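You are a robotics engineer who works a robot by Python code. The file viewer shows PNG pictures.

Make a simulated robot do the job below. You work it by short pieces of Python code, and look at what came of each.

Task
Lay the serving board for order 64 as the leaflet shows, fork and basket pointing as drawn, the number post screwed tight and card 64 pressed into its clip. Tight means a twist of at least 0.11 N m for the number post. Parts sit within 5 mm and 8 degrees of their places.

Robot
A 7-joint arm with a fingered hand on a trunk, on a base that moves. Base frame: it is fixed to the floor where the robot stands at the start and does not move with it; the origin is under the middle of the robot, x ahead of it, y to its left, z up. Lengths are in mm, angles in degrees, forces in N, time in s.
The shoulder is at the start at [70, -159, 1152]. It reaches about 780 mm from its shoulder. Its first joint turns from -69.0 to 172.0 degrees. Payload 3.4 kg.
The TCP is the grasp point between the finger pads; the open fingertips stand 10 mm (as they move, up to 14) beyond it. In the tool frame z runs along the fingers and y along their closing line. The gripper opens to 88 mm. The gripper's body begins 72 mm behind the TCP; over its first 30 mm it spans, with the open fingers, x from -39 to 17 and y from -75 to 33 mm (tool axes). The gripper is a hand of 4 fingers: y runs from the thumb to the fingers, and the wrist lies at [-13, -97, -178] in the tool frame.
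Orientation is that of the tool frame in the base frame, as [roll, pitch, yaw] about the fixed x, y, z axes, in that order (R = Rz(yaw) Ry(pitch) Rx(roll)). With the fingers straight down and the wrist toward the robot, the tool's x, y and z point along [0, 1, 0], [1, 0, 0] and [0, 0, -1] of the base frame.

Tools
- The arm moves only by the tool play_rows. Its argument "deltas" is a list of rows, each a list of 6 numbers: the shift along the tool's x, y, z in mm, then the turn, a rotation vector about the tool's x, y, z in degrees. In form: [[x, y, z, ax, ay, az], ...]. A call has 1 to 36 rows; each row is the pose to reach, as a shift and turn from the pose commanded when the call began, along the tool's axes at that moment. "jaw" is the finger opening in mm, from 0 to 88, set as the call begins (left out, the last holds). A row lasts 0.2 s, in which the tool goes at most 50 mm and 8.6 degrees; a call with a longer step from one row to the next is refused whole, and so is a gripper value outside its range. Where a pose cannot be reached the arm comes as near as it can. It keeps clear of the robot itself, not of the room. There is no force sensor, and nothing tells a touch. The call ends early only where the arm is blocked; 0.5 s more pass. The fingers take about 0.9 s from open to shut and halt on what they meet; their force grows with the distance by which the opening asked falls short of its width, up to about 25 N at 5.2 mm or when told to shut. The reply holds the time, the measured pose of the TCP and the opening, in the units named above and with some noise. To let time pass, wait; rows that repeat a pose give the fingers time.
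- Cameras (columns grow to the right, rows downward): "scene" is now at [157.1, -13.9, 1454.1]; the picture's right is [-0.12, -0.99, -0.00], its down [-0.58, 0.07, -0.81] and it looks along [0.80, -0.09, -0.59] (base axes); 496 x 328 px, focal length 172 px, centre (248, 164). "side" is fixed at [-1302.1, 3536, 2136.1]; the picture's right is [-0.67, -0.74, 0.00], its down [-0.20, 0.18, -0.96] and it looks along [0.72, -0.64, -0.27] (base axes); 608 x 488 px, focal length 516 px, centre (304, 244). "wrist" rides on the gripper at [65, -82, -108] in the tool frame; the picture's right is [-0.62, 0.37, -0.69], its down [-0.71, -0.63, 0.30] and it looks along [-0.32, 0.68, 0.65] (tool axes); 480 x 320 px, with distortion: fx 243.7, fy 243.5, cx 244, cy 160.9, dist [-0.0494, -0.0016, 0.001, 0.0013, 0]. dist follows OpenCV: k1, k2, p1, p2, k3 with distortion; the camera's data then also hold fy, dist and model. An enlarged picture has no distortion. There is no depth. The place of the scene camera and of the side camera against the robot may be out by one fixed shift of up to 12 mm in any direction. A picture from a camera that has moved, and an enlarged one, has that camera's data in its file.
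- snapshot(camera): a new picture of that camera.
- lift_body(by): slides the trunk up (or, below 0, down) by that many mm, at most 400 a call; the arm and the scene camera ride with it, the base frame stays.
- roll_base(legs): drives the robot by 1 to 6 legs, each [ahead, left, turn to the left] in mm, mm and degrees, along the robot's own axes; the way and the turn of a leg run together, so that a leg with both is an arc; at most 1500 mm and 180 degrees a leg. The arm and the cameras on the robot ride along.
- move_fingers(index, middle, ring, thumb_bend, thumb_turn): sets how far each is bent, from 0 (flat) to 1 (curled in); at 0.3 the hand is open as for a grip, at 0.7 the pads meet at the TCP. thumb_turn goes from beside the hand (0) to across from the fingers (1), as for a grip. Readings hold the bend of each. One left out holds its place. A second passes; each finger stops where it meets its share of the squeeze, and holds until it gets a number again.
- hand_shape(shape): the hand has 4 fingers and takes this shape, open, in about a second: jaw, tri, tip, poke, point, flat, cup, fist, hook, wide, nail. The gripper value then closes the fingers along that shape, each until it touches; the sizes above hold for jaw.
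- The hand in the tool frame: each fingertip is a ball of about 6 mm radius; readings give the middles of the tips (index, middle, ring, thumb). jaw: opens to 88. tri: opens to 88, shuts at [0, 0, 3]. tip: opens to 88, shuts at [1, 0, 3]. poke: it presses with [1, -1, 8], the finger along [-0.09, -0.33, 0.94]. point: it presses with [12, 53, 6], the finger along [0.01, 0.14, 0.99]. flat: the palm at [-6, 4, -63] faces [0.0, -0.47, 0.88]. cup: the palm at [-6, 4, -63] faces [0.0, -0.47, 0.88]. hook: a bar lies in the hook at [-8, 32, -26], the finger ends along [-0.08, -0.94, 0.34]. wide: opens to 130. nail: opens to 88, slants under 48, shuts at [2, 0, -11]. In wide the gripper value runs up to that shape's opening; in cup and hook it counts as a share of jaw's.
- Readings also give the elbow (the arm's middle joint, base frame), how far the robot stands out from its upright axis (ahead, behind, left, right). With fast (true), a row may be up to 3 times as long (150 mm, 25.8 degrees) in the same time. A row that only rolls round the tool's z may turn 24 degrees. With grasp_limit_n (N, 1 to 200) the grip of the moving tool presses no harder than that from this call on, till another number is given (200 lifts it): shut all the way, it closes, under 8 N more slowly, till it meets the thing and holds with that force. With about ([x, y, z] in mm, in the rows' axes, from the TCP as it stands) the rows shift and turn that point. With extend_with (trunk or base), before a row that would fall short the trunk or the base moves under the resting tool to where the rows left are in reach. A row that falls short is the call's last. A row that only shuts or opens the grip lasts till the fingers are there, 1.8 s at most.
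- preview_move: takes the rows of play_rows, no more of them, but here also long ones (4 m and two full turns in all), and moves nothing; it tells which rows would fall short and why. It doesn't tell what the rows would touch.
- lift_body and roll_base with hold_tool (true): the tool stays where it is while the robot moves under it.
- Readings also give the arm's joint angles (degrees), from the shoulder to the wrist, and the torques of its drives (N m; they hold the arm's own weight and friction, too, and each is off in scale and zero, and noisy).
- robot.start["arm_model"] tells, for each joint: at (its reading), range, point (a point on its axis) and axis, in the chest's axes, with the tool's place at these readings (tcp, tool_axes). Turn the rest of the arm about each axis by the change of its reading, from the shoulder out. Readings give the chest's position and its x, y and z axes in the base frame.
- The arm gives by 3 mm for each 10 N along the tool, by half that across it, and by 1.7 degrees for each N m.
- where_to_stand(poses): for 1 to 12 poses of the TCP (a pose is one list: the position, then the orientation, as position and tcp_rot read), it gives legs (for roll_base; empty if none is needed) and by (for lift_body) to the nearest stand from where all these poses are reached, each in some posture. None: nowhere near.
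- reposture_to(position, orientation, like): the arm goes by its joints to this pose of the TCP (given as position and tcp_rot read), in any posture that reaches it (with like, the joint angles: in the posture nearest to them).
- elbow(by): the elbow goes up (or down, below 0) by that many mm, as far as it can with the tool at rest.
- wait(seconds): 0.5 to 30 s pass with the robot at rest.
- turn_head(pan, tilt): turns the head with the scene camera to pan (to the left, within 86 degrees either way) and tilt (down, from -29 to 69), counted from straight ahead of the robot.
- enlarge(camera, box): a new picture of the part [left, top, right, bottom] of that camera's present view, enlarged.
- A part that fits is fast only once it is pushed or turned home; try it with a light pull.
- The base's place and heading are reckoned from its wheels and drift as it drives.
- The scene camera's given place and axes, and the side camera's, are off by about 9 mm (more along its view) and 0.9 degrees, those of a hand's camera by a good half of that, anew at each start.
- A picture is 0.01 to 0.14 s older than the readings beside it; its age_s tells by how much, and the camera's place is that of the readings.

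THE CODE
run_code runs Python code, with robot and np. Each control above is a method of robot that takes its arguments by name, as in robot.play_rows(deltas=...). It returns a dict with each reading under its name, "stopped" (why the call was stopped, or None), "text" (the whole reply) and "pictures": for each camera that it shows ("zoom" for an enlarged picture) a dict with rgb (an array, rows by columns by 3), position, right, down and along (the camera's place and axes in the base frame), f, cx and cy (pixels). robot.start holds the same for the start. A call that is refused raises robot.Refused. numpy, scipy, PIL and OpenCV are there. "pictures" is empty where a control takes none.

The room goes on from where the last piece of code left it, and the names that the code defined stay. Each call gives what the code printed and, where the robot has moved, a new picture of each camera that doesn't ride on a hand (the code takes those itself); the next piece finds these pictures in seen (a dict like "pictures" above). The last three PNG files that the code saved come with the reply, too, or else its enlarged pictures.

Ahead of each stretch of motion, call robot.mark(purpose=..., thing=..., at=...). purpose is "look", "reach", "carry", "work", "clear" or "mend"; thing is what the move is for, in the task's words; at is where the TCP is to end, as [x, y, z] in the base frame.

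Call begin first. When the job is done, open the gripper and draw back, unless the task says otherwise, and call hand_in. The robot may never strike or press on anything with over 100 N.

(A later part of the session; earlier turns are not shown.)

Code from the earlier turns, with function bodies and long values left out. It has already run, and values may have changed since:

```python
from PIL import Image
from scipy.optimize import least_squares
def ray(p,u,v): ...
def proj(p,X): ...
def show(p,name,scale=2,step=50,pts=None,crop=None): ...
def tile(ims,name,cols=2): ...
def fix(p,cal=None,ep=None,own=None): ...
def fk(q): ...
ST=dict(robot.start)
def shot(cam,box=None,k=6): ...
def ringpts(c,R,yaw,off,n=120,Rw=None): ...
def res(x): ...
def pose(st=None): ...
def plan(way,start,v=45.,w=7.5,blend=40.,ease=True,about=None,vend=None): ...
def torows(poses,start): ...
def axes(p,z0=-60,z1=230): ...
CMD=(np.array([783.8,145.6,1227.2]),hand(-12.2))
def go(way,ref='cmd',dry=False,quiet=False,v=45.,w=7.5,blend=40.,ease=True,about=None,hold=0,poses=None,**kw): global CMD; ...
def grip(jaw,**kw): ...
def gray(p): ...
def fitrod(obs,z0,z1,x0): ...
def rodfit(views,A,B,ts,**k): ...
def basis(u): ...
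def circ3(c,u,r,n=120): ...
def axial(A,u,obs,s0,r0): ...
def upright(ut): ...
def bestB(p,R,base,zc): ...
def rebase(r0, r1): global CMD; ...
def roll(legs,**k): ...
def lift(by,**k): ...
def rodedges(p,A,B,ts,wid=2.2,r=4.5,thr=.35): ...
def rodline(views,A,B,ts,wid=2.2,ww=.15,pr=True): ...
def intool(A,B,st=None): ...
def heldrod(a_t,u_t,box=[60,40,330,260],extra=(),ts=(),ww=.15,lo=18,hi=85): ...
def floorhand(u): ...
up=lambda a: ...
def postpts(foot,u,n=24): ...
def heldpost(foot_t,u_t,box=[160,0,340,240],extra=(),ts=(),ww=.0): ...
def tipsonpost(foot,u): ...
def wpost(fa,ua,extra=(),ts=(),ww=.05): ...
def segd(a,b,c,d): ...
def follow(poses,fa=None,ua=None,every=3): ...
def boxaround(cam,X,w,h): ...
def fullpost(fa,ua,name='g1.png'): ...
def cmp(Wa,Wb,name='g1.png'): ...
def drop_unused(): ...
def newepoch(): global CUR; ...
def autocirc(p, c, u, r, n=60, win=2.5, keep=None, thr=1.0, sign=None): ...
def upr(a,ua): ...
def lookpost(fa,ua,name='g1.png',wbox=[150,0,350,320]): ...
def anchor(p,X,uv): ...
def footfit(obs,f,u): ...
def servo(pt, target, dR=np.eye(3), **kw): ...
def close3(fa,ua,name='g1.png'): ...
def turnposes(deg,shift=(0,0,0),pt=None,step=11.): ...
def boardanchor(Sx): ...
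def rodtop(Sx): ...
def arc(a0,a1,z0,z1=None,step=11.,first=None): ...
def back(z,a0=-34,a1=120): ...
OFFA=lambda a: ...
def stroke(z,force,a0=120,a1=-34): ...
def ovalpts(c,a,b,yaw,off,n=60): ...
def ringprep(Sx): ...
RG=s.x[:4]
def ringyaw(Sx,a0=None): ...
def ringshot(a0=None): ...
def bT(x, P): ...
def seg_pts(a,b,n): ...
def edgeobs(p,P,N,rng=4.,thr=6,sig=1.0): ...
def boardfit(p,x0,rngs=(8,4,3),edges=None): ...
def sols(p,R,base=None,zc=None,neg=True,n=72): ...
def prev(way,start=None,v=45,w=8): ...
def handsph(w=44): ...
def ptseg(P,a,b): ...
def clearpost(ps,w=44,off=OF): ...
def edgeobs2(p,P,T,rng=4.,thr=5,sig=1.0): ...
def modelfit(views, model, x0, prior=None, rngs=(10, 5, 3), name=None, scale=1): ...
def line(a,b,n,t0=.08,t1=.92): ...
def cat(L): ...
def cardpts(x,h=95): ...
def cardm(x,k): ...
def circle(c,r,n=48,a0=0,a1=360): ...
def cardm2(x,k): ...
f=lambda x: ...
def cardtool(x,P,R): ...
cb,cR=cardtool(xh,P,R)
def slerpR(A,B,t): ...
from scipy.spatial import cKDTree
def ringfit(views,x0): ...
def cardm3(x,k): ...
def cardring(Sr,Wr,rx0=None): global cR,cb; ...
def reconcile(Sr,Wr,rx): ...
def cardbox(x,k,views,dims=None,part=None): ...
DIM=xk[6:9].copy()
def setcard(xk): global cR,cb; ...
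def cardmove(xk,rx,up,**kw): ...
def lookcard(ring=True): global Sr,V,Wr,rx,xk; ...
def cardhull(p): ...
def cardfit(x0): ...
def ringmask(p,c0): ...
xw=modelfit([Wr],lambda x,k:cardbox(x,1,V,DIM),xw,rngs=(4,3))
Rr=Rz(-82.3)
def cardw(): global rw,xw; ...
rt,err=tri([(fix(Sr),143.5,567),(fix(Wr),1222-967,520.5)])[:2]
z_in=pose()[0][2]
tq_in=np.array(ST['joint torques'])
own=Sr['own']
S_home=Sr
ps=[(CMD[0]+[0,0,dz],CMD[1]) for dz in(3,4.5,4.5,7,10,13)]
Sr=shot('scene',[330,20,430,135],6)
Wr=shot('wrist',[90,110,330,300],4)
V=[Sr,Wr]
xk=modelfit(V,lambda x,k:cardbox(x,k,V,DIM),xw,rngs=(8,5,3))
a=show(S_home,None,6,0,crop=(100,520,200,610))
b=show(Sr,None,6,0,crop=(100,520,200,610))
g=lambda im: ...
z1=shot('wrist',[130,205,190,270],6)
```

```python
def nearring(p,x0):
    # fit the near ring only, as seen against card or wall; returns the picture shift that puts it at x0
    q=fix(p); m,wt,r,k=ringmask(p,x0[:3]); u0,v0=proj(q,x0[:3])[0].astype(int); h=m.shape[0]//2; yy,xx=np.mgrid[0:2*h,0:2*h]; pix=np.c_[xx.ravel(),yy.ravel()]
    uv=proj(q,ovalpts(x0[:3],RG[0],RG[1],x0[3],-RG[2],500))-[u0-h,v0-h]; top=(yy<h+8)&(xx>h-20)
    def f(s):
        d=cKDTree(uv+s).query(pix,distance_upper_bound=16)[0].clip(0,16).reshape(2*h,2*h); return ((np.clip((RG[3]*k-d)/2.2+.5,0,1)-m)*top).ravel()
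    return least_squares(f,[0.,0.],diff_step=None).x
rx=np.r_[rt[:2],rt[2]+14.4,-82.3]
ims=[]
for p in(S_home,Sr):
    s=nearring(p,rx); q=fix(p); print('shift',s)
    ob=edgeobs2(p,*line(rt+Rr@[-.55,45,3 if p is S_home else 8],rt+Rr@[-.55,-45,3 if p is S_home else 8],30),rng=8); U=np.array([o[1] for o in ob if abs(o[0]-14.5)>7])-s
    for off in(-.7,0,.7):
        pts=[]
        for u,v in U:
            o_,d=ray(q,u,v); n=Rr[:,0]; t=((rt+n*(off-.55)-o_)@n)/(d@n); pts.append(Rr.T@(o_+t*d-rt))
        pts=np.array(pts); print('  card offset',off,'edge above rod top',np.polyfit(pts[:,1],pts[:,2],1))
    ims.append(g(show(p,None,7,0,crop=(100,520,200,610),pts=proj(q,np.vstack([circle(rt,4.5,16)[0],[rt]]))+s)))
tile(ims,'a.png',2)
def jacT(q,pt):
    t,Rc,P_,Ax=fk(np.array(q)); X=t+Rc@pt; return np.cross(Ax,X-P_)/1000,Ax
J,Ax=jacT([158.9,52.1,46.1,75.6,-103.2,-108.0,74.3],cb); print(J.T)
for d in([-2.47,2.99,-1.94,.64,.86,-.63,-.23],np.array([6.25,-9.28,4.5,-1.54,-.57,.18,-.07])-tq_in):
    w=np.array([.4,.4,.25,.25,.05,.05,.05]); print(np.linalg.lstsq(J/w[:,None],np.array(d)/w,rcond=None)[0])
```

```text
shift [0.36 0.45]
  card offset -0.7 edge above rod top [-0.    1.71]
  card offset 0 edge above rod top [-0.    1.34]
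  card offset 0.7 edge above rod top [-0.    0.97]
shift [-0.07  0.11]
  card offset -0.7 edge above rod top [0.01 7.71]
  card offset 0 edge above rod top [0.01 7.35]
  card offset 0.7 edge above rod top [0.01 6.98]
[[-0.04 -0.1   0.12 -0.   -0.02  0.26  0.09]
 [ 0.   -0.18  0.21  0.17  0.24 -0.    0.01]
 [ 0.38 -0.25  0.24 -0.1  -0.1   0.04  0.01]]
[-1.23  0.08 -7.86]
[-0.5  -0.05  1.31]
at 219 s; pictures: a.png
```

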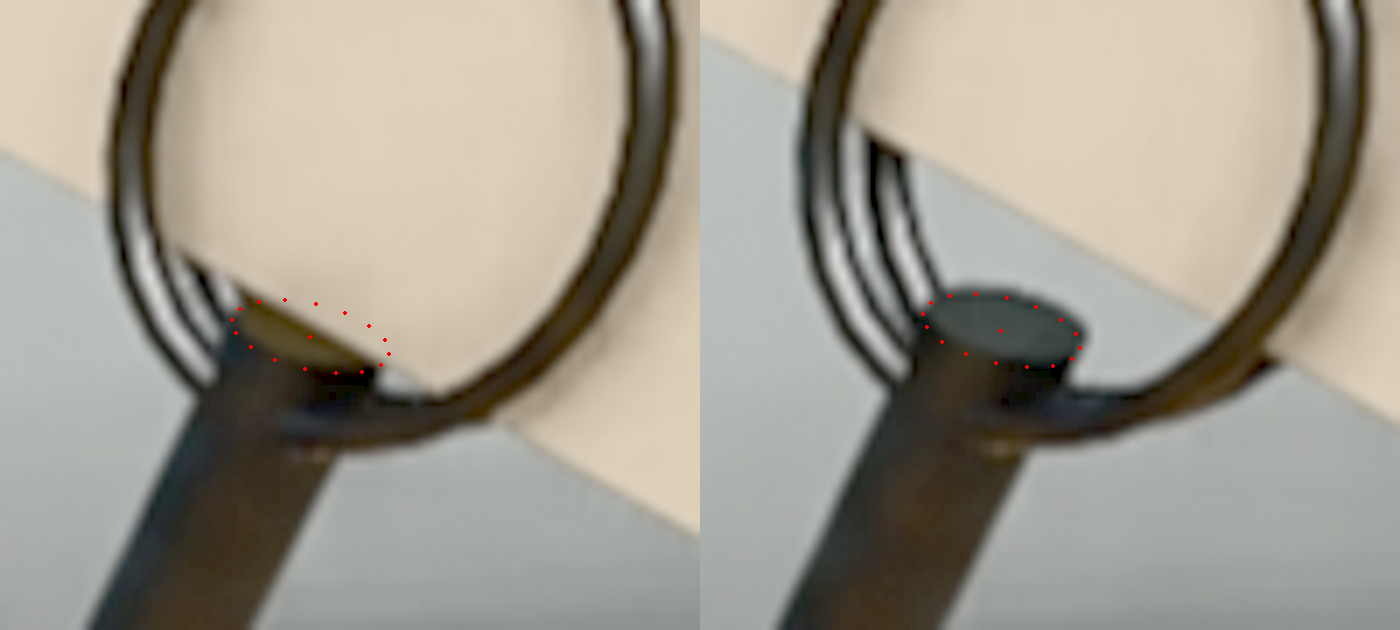

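```python
robot.mark(purpose='mend',thing='card 64',at=[716,-431,1390])
setcard(xw); c0=CMD[0].copy(); sh=Rr@[-.6,-1,0]
ps=[CMD,CMD]+[(c0+sh*min(1,dz/15)+[0,0,dz],CMD[1]) for dz in(4,12,20,27,30)]
go(None,poses=ps,jaw=0,grasp_limit_n=22)
def look2():
    global Sr,Wr,V,rx,xk
    Sr=shot('scene',[330,20,430,135],6); Wr=shot('wrist',[90,110,330,300],4); V=[Sr,Wr]; Sr['own']=own.copy()
    cardw(); reconcile(Sr,Wr,rx); rx,ims=ringfit(V,rx); rw=ringfit([Wr],rx)[0]
    xk=modelfit(V,lambda x,k:cardbox(x,k,V,DIM),xw,rngs=(8,5,3),name='a.png')
    print('card-ring joint',Rr.T@(xk[:3]-rx[:3]),'wrist only',Rr.T@(xw[:3]-rw[:3]))
look2()
```

```text
{'time': 220.4, 'position': [714.5, -431.8, 1388.6], 'tcp_rot': [174.6, -0.5, 13.8], 'width': 0.2, 'bend': [0.7, 0.72, 1.0, 0.69, 1.0], 'fingertips': [[8.2, 2.1, 3.1], [-7.5, 1.0, 3.2], [-20.5, -4.1, -53.9], [0.9, -5.9, 2.0]], 'joint angles': [157.8, 46.6, 48.3, 65.9, -102.5, -109.4, 68.2], 'joint torques': [5.65, -9.78, 4.19, -1.59, -0.39, 0.19, -0.07], 'elbow': [429.6, -345.5, 1401.7], 'chest position': [259.5, -0.7, 1217.3], 'robot x, y, heading': [260.2, -1.7, 0.2]}
meas-cmd [ 1.52 -5.09 -2.11] [ 0.31 -0.05  0.09]
fit [ 717.78 -424.41 1300.44  -79.93    1.75    3.34] sd [0.08 0.1  0.18 0.09 0.08 0.07] n [50] med 0.24
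fit [ 717.36 -425.15 1299.97  -80.02    1.81    3.18] sd [0.07 0.06 0.11 0.06 0.05 0.06] n [50] med 0.18
in tool [  3.59 -14.09  87.73]
single-view rings [ 715.23 -429.27 1274.01  -81.71] [ 715.06 -429.83 1274.67  -82.77] shift [-0.44 -0.54  0.34]
fit [ 717.43 -425.42 1298.55  -80.75    2.35    3.28] sd [0.07 0.1  0.09 0.08 0.08 0.06] n [43, 42] med 0.6
card-ring joint [-4.23  3.06 24.29] wrist only [-4.33  2.91 25.32]
at 220 s; pictures: scene, side, a.png
```

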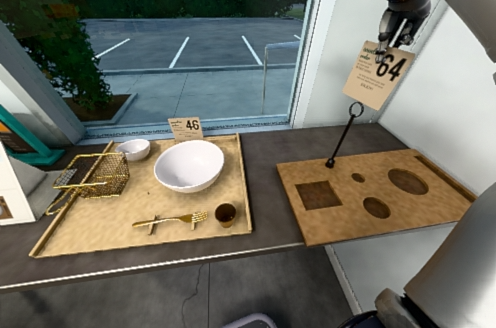

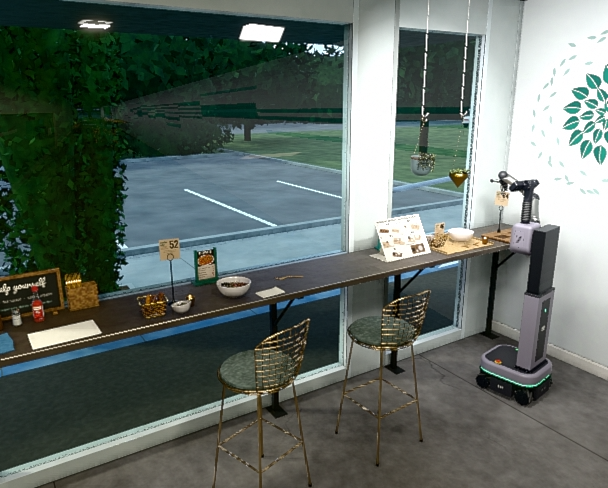

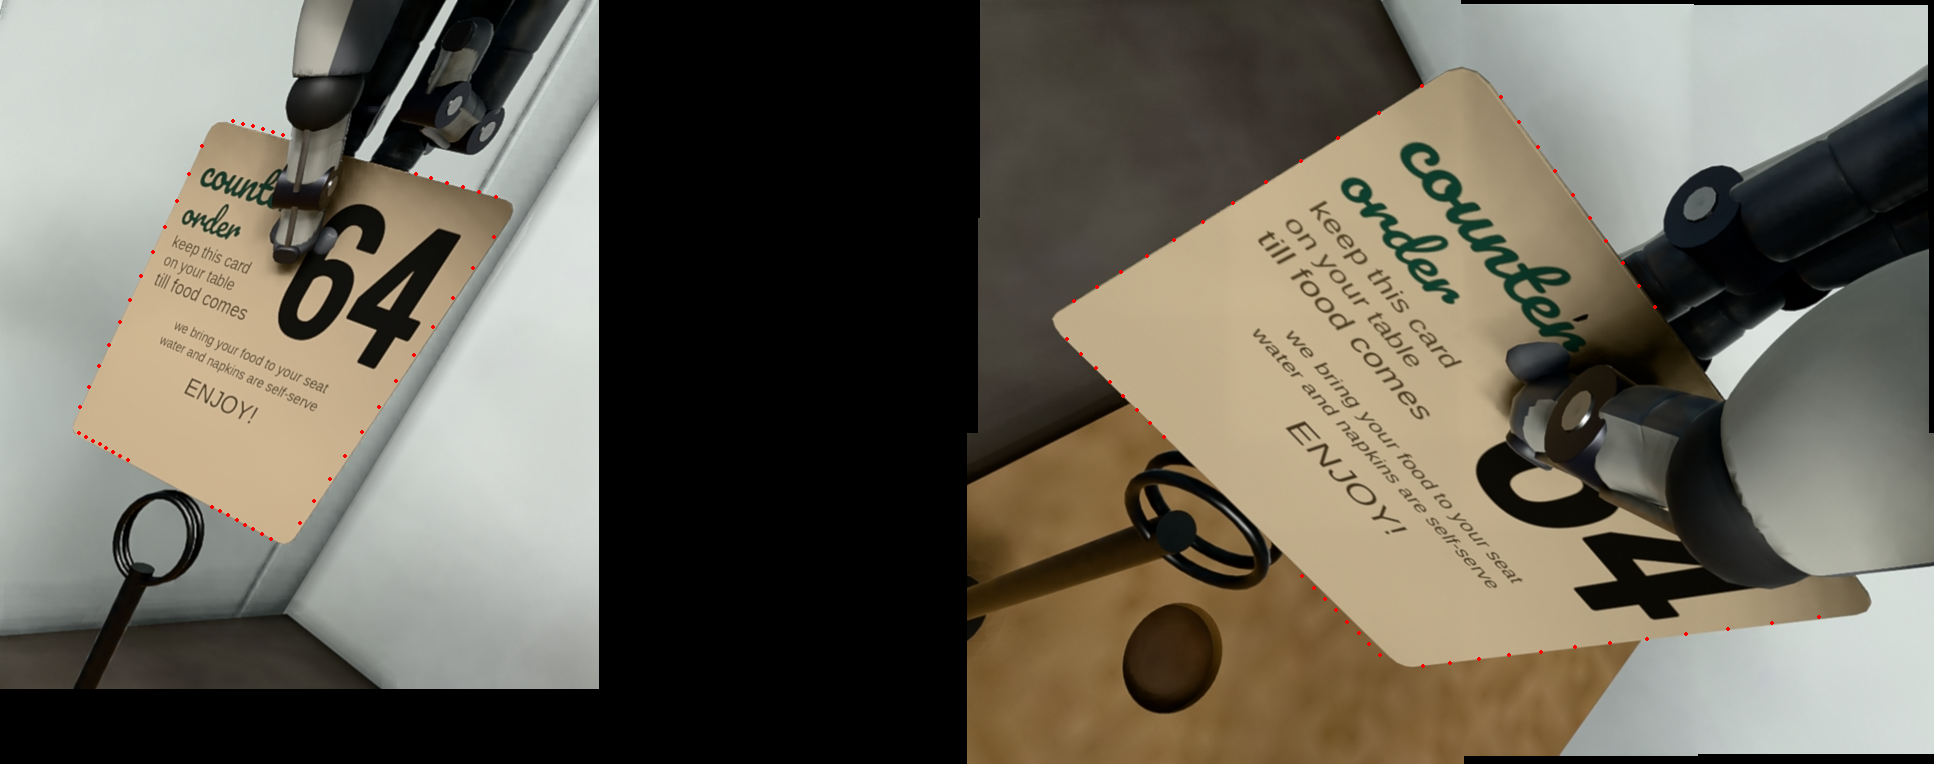

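```python
xt=xw.copy(); rr=np.r_[xw[:3]-Rr@[-4.3,3.0,24.8],-82.3]
cardmove(xt,rr+np.r_[Rr@[.3,0,0],0],22.5,v=10)
look2()
```

```text
move [-2.36 -4.96 -2.3 ] [-2.27  2.86 -2.33]
{'time': 221.1, 'position': [718.1, -431.5, 1387.7], 'tcp_rot': [172.6, 2.7, 11.2], 'width': 0.2, 'bend': [0.7, 0.72, 1.0, 0.69, 1.0], 'fingertips': [[8.2, 2.1, 3.1], [-7.5, 1.0, 3.2], [-20.9, -3.3, -54.7], [0.9, -5.9, 2.0]], 'joint angles': [156.1, 44.1, 46.6, 64.1, -103.5, -110.4, 68.0], 'joint torques': [5.96, -9.02, 3.87, -1.25, -0.55, 0.15, 0.05], 'elbow': [435.9, -337.0, 1408.7], 'chest position': [259.6, -0.7, 1217.3], 'robot x, y, heading': [260.2, -1.7, 0.2]}
meas-cmd [ 3.21 -3.38 -0.92] [-0.07 -0.23 -0.14]
fit [ 716.38 -428.78 1295.97  -82.31   -0.25    0.21] sd [0.09 0.12 0.24 0.09 0.1  0.07] n [47] med 0.21
fit [ 715.96 -429.52 1295.46  -82.36   -0.13    0.04] sd [0.08 0.07 0.11 0.07 0.04 0.06] n [50] med 0.19
in tool [  2.63 -14.21  91.14]
single-view rings [ 715.2  -429.59 1273.92  -81.61] [ 715.43 -428.69 1273.7   -82.63] shift [ 0.46  0.59 -0.41]
fit [ 715.82 -429.7  1295.1   -82.48   -0.04   -0.02] sd [0.09 0.06 0.07 0.06 0.06 0.06] n [52, 50] med 0.48
card-ring joint [ 1.03  0.25 21.43] wrist only [ 0.9   0.4  21.75]
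at 221 s; pictures: scene, side, a.png
```

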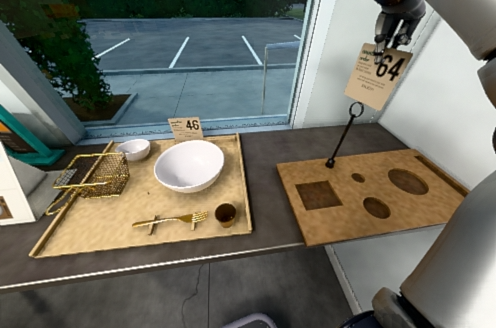

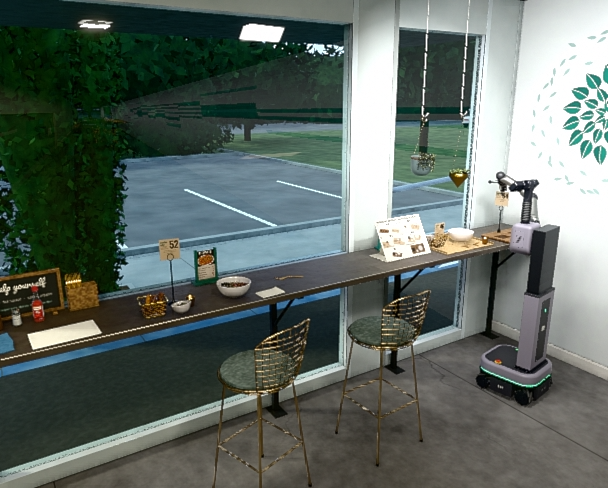

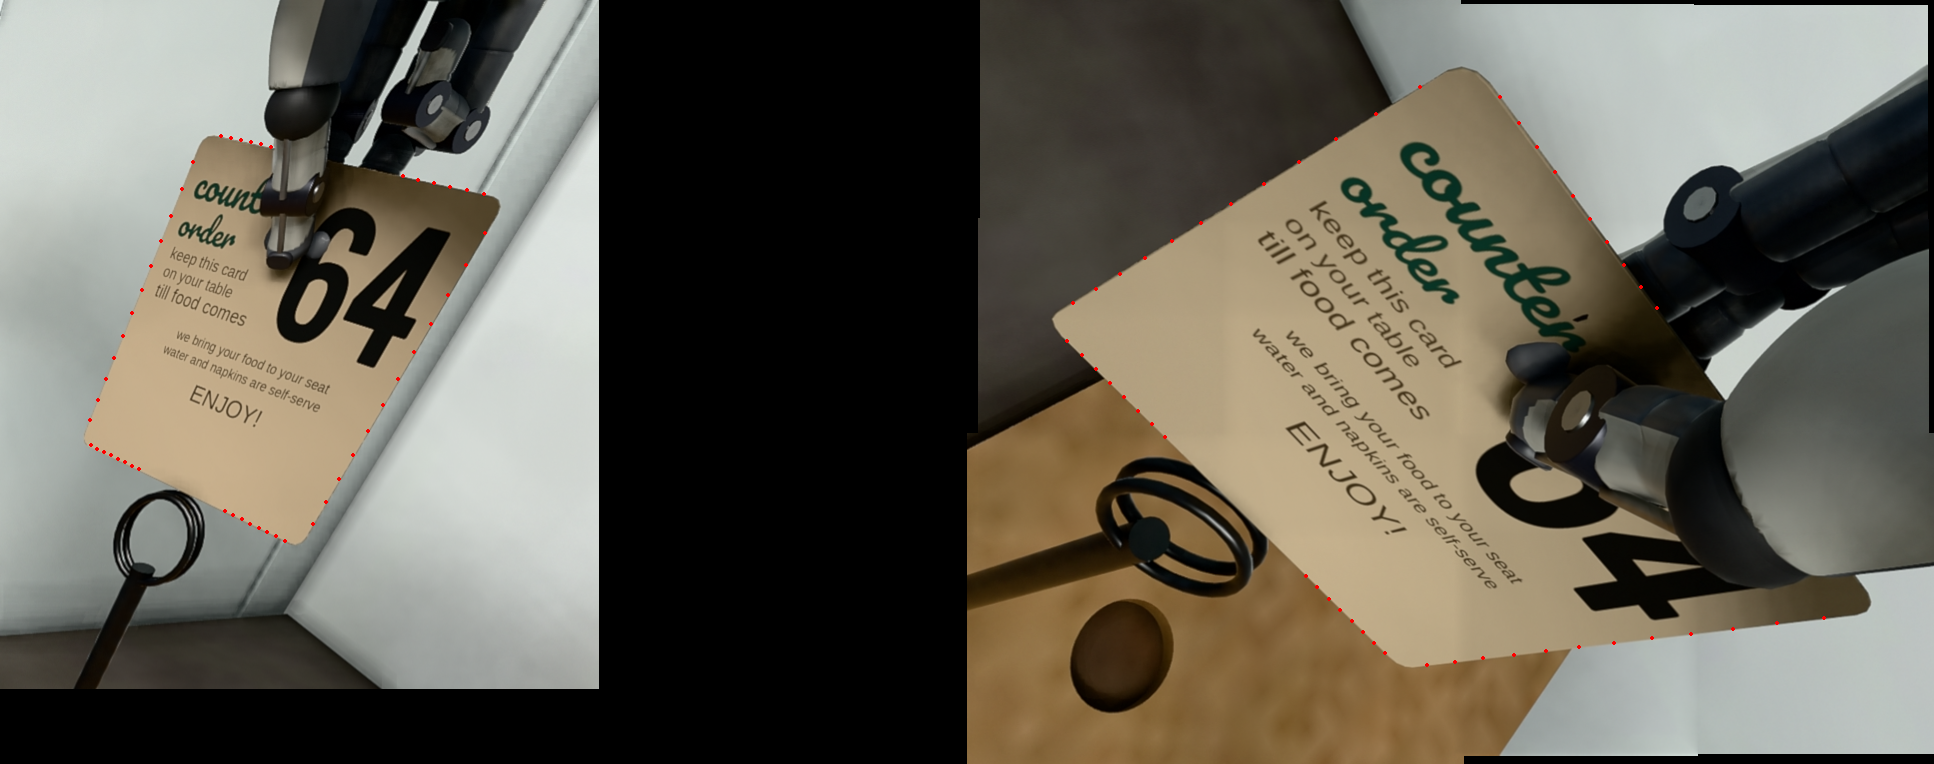

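```python
setcard(xw); tq_free=np.array(ST['joint torques']); robot.mark(purpose='work',thing='card 64',at=[718,-431,1348])
def force(ref,pt=None):
    J,Ax=jacT(ST['joint angles'],cb if pt is None else pt); w=np.array([.4,.4,.25,.25,.05,.05,.05]); return np.linalg.lstsq(J/w[:,None],(np.array(ST['joint torques'])-ref)/w,rcond=None)[0]
def edgegap(p,h0):
    s=nearring(p,np.r_[rt[:2],rt[2]+14.4,-82.3]); q=fix(p)
    ob=edgeobs2(p,*line(rt+Rr@[-.55,45,h0],rt+Rr@[-.55,-45,h0],30),rng=14); U=np.array([o[1] for o in ob if abs(o[0]-14.5)>7])-s; pts=[]
    for u,v in U:
        o_,d=ray(q,u,v); n=Rr[:,0]; t=((rt-n*.55-o_)@n)/(d@n); pts.append(Rr.T@(o_+t*d-rt))
    pts=np.array(pts); c=np.polyfit(pts[:,1],pts[:,2],1); print('edge above rod top %.2f slope deg %.2f'%(c[1],np.degrees(c[0])),'res',np.std(np.polyval(c,pts[:,1])-pts[:,2]).round(2)); return c[1]
def look3(h0):
    global Sr,Wr,V
    Sr=shot('scene',[330,20,430,135],6); Wr=shot('wrist',[90,110,330,300],4); V=[Sr,Wr]; Sr['own']=own.copy(); cardw(); edgegap(Sr,h0)
    tile([show(Sr,None,1,0),show(Wr,None,1,0),show(Sr,None,4,0,crop=(90,470,230,620))],'a.png',3)
ps=[(CMD[0]+Rr@[-.8,-.3,0]*min(1,dz/2)-[0,0,dz],CMD[1]) for dz in(1,4,10,17,24,29,32)]
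go(None,poses=ps); print('force',force(tq_free)); look3(4)
```

```text
{'time': 222.9, 'position': [717.6, -430.5, 1354.8], 'tcp_rot': [172.6, 2.7, 11.3], 'width': 0.2, 'bend': [0.7, 0.72, 1.0, 0.69, 1.0], 'fingertips': [[8.2, 2.1, 3.1], [-7.5, 1.0, 3.2], [-20.9, -3.3, -54.7], [0.9, -5.9, 2.0]], 'joint angles': [157.3, 48.8, 44.9, 73.1, -103.7, -109.9, 73.8], 'joint torques': [6.39, -8.65, 4.35, -1.35, -0.47, 0.07, 0.05], 'elbow': [424.7, -355.2, 1390.2], 'chest position': [259.6, -0.8, 1217.3], 'robot x, y, heading': [260.2, -1.7, 0.2]}
meas-cmd [ 3.12 -3.14 -1.82] [-0.07 -0.23 -0.04]
force [-0.34  0.66  0.79]
fit [ 715.78 -428.86 1264.05  -82.22   -0.4     0.44] sd [0.09 0.1  0.19 0.07 0.09 0.07] n [48] med 0.23
fit [ 715.37 -429.49 1263.45  -82.25   -0.17    0.31] sd [0.08 0.07 0.12 0.07 0.05 0.06] n [50] med 0.19
in tool [  2.31 -13.18  90.4 ]
edge above rod top 3.57 slope deg 0.33 res 0.79
at 223 s; pictures: scene, side
```

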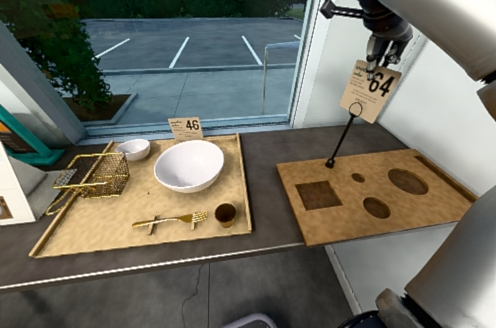

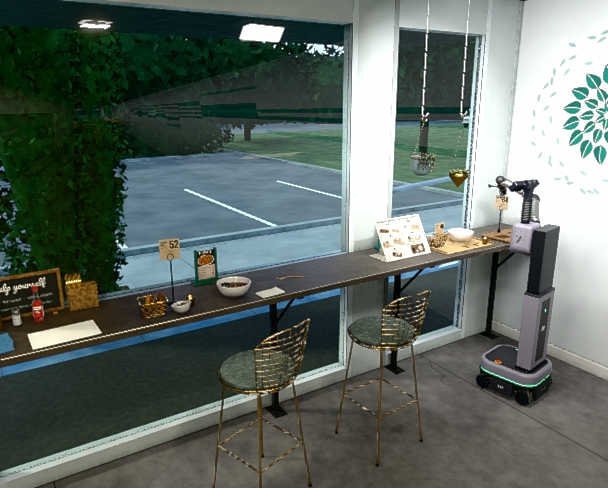

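```python
tq_in=np.array(ST['joint torques']); z_in=pose()[0][2]; C_in=(CMD[0].copy(),CMD[1].copy())
ps=[(CMD[0]-[0,0,dz],CMD[1]) for dz in(2.5,6,9.5,12.5,14)]
go(None,poses=ps); print('force',force(tq_in),'went down',z_in-pose()[0][2]); look3(1)
tile([show(Wr,None,.8,0),g(show(Sr,None,5,0,crop=(90,470,230,620)))],'a.png',2)
```

```text
{'time': 224.4, 'position': [715.3, -430.0, 1351.2], 'tcp_rot': [172.2, 2.1, 11.5], 'width': 0.2, 'bend': [0.7, 0.72, 1.0, 0.69, 1.0], 'fingertips': [[8.5, 3.3, 3.9], [-7.6, 1.2, 1.8], [-20.9, -3.3, -54.7], [2.6, -5.1, 1.3]], 'joint angles': [156.6, 50.6, 46.7, 75.1, -105.5, -110.3, 74.9], 'joint torques': [0.32, -2.09, 0.15, 0.82, 2.51, -1.12, -0.4], 'elbow': [428.4, -361.6, 1385.8], 'chest position': [258.2, -1.3, 1217.9], 'robot x, y, heading': [260.3, -1.7, 0.2]}
meas-cmd [ 0.82 -2.64  8.58] [-0.34 -0.9   0.17]
force [ -2.25   2.98 -20.01] went down 3.599999999999909
fit [ 716.58 -427.59 1263.5   -84.92   -0.6     0.42] sd [0.08 0.09 0.16 0.08 0.08 0.07] n [49] med 0.17
fit [ 716.14 -428.3  1262.86  -85.     -0.32    0.23] sd [0.09 0.07 0.1  0.07 0.05 0.07] n [49] med 0.19
in tool [  4.4  -13.47  87.21]
edge above rod top 1.36 slope deg 1.51 res 0.05
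at 224 s; pictures: scene, side, a.png
```

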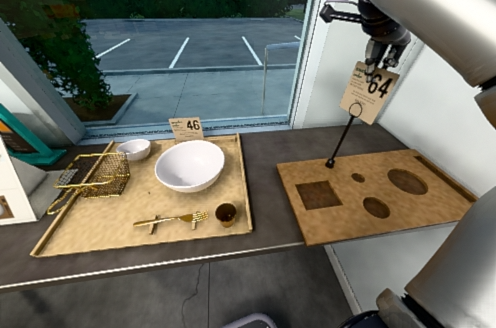

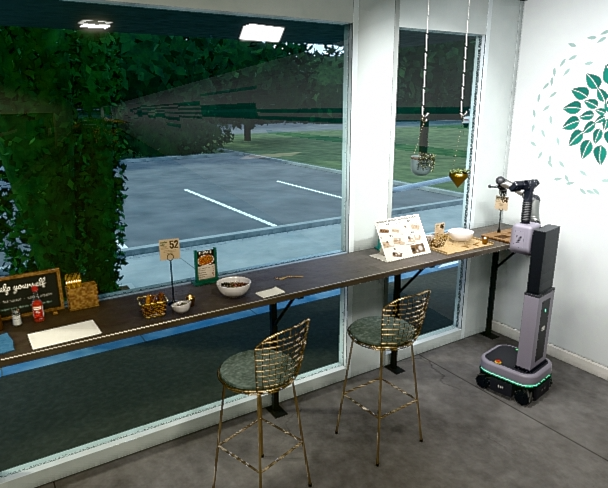

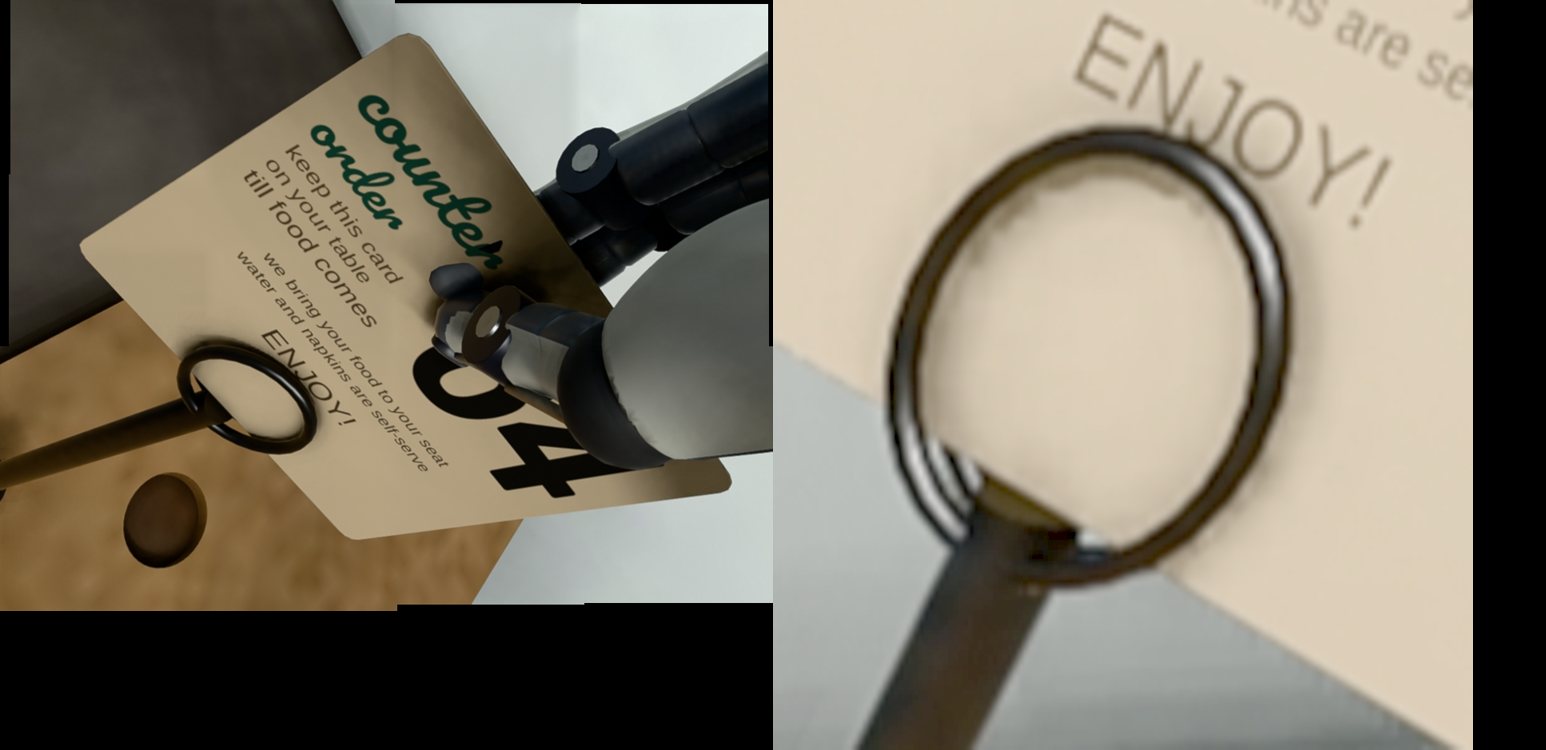

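```python
ps=[(CMD[0]+[0,0,dz],CMD[1]) for dz in(4,8,10)]
go(None,poses=ps); print('force',force(tq_in)); look3(1)
grip(16); look3(1)
rw=ringfit([Wr],rx)[0]; print('ring wrist',rw)
tile([show(Wr,None,.8,0),g(show(Sr,None,5,0,crop=(90,470,230,620)))],'a.png',2)
```

```text
{'time': 225.3, 'position': [716.5, -430.6, 1351.2], 'tcp_rot': [172.6, 2.6, 11.3], 'width': 0.2, 'bend': [0.7, 0.72, 1.0, 0.69, 1.0], 'fingertips': [[8.5, 3.3, 3.9], [-7.8, 1.6, 2.3], [-20.9, -3.3, -54.7], [1.4, -5.9, 1.1]], 'joint angles': [156.4, 49.8, 46.5, 73.8, -104.9, -110.4, 74.0], 'joint torques': [5.04, -8.8, 3.85, -1.67, -0.22, 0.04, 0.01], 'elbow': [426.0, -357.5, 1388.2], 'chest position': [258.3, -1.6, 1217.2], 'robot x, y, heading': [260.2, -1.6, 0.2]}
meas-cmd [ 2.02 -3.24 -1.42] [-0.05 -0.33 -0.04]
force [ 0.1   0.05 -2.13]
fit [ 716.84 -427.81 1262.63  -84.86   -0.22    0.27] sd [0.09 0.09 0.18 0.08 0.09 0.08] n [48] med 0.21
fit [ 716.34 -428.39 1262.21  -84.92   -0.04    0.06] sd [0.08 0.07 0.11 0.07 0.05 0.06] n [50] med 0.22
in tool [  4.32 -13.63  87.86]
edge above rod top 1.64 slope deg 1.68 res 1.15
{'time': 226.8, 'position': [717.5, -431.0, 1351.3], 'tcp_rot': [172.7, 2.7, 11.3], 'width': 14.9, 'bend': [0.63, 0.62, 0.95, 0.64, 1.0], 'fingertips': [[8.9, 14.0, 3.0], [-7.4, 13.7, 3.2], [-20.7, -5.6, -47.1], [-0.3, -14.4, 2.2]], 'joint angles': [156.4, 49.8, 46.4, 73.9, -104.9, -110.4, 74.2], 'joint torques': [6.16, -9.43, 4.63, -1.55, -0.47, 0.12, -0.01], 'elbow': [422.6, -358.8, 1386.6], 'chest position': [259.7, -2.2, 1217.2], 'robot x, y, heading': [260.2, -1.7, 0.2]}
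meas-cmd [ 3.02 -3.64 -1.32] [ 0.03 -0.21 -0.05]
fit [ 716.5  -427.33 1262.64  -85.     -0.19    0.28] sd [0.1  0.1  0.19 0.08 0.09 0.08] n [46] med 0.23
fit [ 716.02 -427.88 1262.3   -85.04   -0.06    0.08] sd [0.08 0.06 0.1  0.07 0.04 0.06] n [50] med 0.17
in tool [  3.35 -14.62  87.79]
edge above rod top 1.39 slope deg 1.31 res 0.05
ring wrist [ 713.89 -429.46 1272.28  -79.14]
at 227 s; pictures: scene, side, a.png
```

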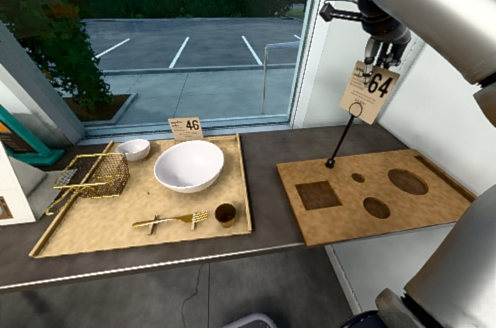

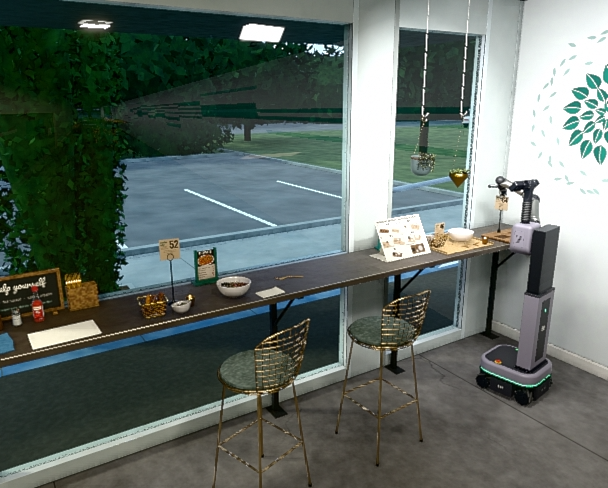

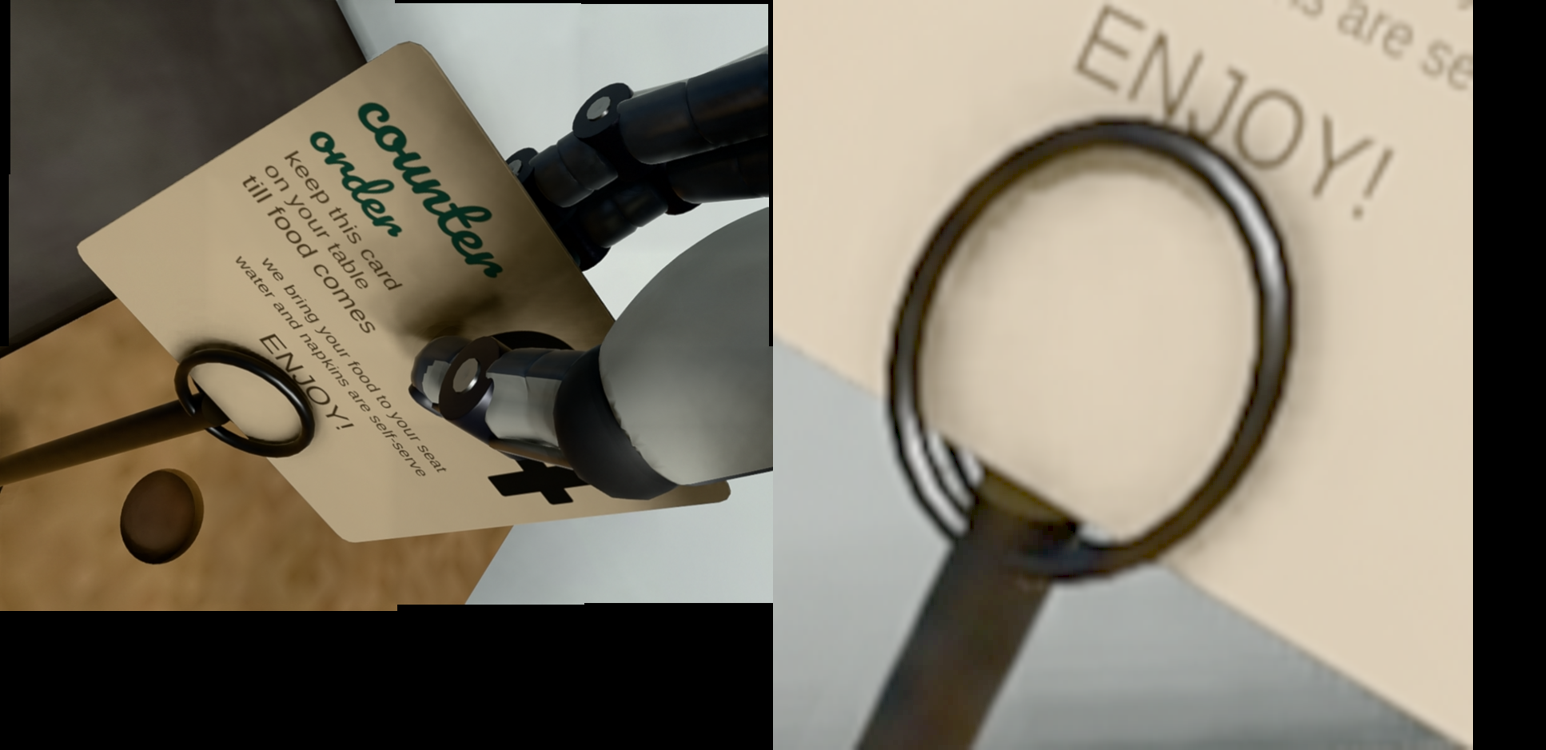

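```python
setcard(xw); tq_in=np.array(ST['joint torques']); W_seat=Wr; S_seat=Sr
grip(0,grasp_limit_n=1); look3(1); z_in=pose()[0][2]; W_p=Wr
go(None,poses=[(CMD[0]+[0,0,dz],CMD[1]) for dz in(1.5,3.5,5)]); print('rose',pose()[0][2]-z_in,'force',force(tq_in)); look3(2)
tile([show(W_p,None,.7,0),show(Wr,None,.7,0),g(show(Sr,None,4,0,crop=(90,470,230,620)))],'a.png',2)
```

```text
{'time': 228.1, 'position': [716.8, -430.2, 1351.6], 'tcp_rot': [172.5, 2.7, 11.3], 'width': 0.0, 'bend': [0.7, 0.71, 0.96, 0.7, 1.0], 'fingertips': [[7.3, 5.8, 3.0], [-7.4, 3.9, 3.0], [-20.7, -5.6, -47.1], [0.8, -9.1, 3.2]], 'joint angles': [156.4, 49.8, 46.4, 74.0, -104.9, -110.5, 74.2], 'joint torques': [6.07, -8.42, 4.39, -1.64, -0.72, 0.18, -0.02], 'elbow': [426.9, -356.2, 1388.9], 'chest position': [259.3, -1.6, 1216.5], 'robot x, y, heading': [260.2, -1.6, 0.2]}
meas-cmd [ 2.32 -2.84 -1.02] [-0.17 -0.25 -0.04]
fit [ 715.23 -427.89 1262.02  -84.83   -0.19    0.26] sd [0.09 0.1  0.18 0.08 0.09 0.07] n [46] med 0.19
fit [ 714.82 -428.48 1261.55  -84.92    0.      0.08] sd [0.08 0.06 0.1  0.07 0.05 0.06] n [50] med 0.19
in tool [  2.64 -13.81  88.98]
edge above rod top 1.60 slope deg 1.64 res 1.06
{'time': 229.1, 'position': [717.4, -431.1, 1355.8], 'tcp_rot': [172.7, 2.6, 11.3], 'width': 0.0, 'bend': [0.7, 0.71, 0.96, 0.7, 1.0], 'fingertips': [[7.4, 5.6, 3.0], [-7.6, 3.5, 2.8], [-20.7, -5.6, -47.1], [0.5, -7.4, 2.9]], 'joint angles': [156.5, 49.1, 46.5, 72.8, -104.7, -110.5, 73.4], 'joint torques': [6.22, -9.81, 4.54, -1.77, -0.46, 0.16, -0.07], 'elbow': [427.6, -355.3, 1392.4], 'chest position': [259.3, -2.0, 1216.6], 'robot x, y, heading': [260.2, -1.7, 0.2]}
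meas-cmd [ 2.92 -3.74 -1.82] [ 0.05 -0.31 -0.05]
rose 4.2000000000000455 force [0.04 0.08 0.17]
fit [ 716.73 -429.26 1267.63  -83.98    0.44    0.98] sd [0.1  0.09 0.17 0.08 0.09 0.08] n [47] med 0.2
fit [ 716.19 -429.98 1266.98  -84.12    0.72    0.75] sd [0.08 0.06 0.1  0.07 0.05 0.06] n [49] med 0.17
in tool [  3.06 -12.61  87.88]
edge above rod top 6.03 slope deg 1.64 res 0.22
at 229 s; pictures: scene, side, a.png
```

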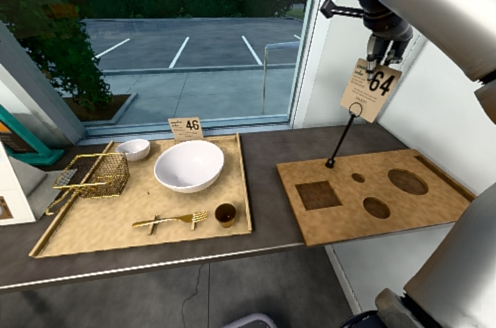

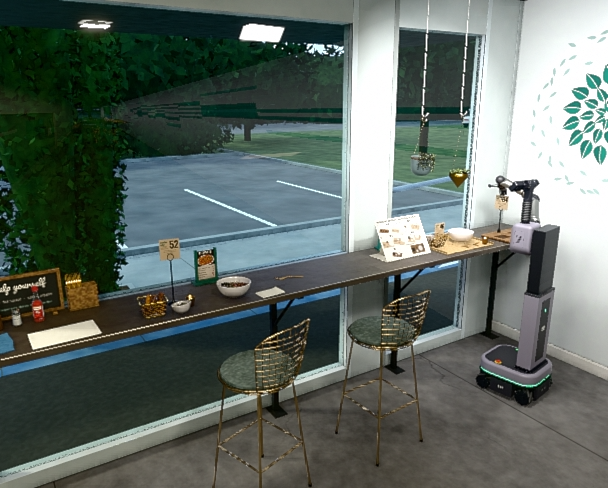

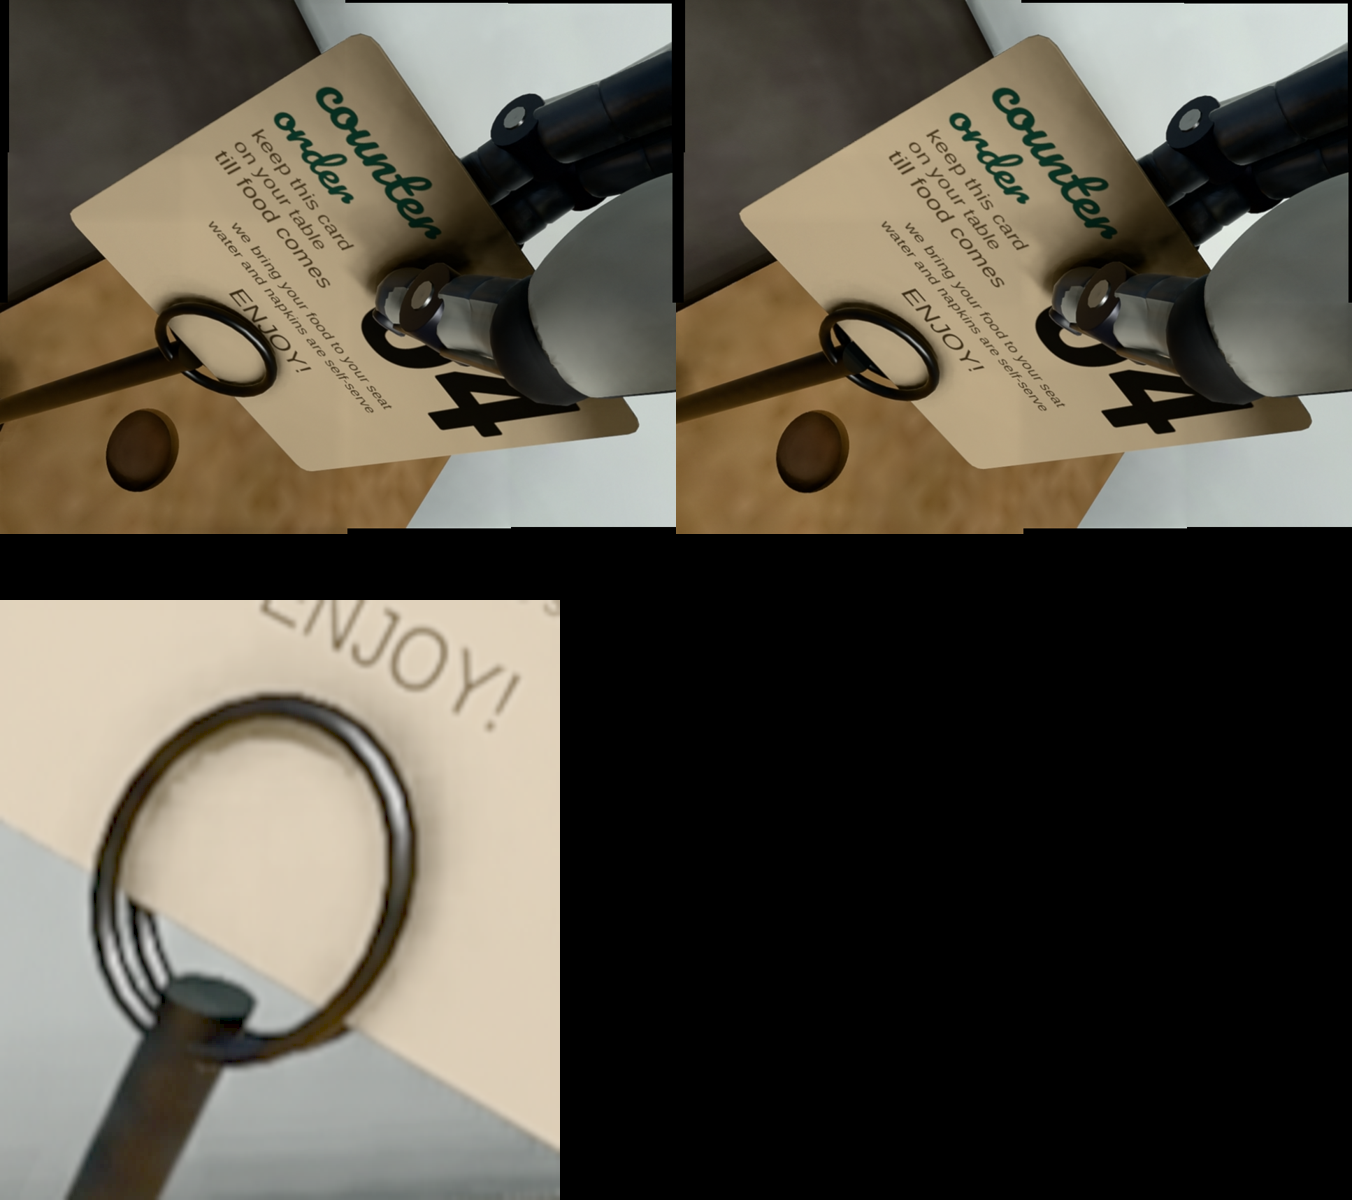

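```python
robot.mark(purpose='mend',thing='card 64',at=[717,-432,1386])
setcard(xw); c0=CMD[0].copy()
ps=[CMD,CMD]+[(c0+[0,0,dz],CMD[1]) for dz in(4,12,21,28,31.5)]
go(None,poses=ps,jaw=0,grasp_limit_n=22)
rx=np.r_[rt[:2],rt[2]+14.4,-82.3]; look2()
```

```text
{'time': 231.0, 'position': [715.1, -431.3, 1389.7], 'tcp_rot': [172.7, 2.6, 11.3], 'width': 0.0, 'bend': [0.71, 0.71, 1.0, 0.71, 1.0], 'fingertips': [[10.5, 1.7, 2.3], [-8.2, 3.5, 3.6], [-21.7, -3.8, -54.5], [-0.5, -4.8, 1.8]], 'joint angles': [156.5, 44.3, 46.6, 64.4, -103.5, -110.6, 68.0], 'joint torques': [6.18, -9.16, 4.02, -1.63, -0.5, 0.22, 0.01], 'elbow': [435.5, -340.2, 1407.2], 'chest position': [259.3, -2.0, 1216.6], 'robot x, y, heading': [260.2, -1.7, 0.2]}
meas-cmd [ 0.62 -3.94  0.58] [ 0.05 -0.31 -0.05]
fit [ 717.65 -431.1  1298.93  -76.59   -0.67    1.14] sd [0.09 0.11 0.2  0.08 0.08 0.07] n [50] med 0.27
fit [ 717.07 -431.84 1298.48  -76.72   -0.56    0.9 ] sd [0.08 0.08 0.12 0.06 0.04 0.06] n [50] med 0.17
in tool [  5.96 -10.66  90.42]
single-view rings [ 714.87 -428.8  1274.28  -81.76] [ 716.03 -429.68 1273.75  -82.61] shift [ 0.15  0.19 -0.13]
fit [ 716.97 -431.87 1298.48  -76.72   -0.55    0.82] sd [0.08 0.05 0.06 0.05 0.04 0.06] n [52, 49] med 0.3
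card-ring joint [ 2.18  0.71 24.95] wrist only [ 2.28  0.74 24.73]
at 231 s; pictures: scene, side, a.png
```

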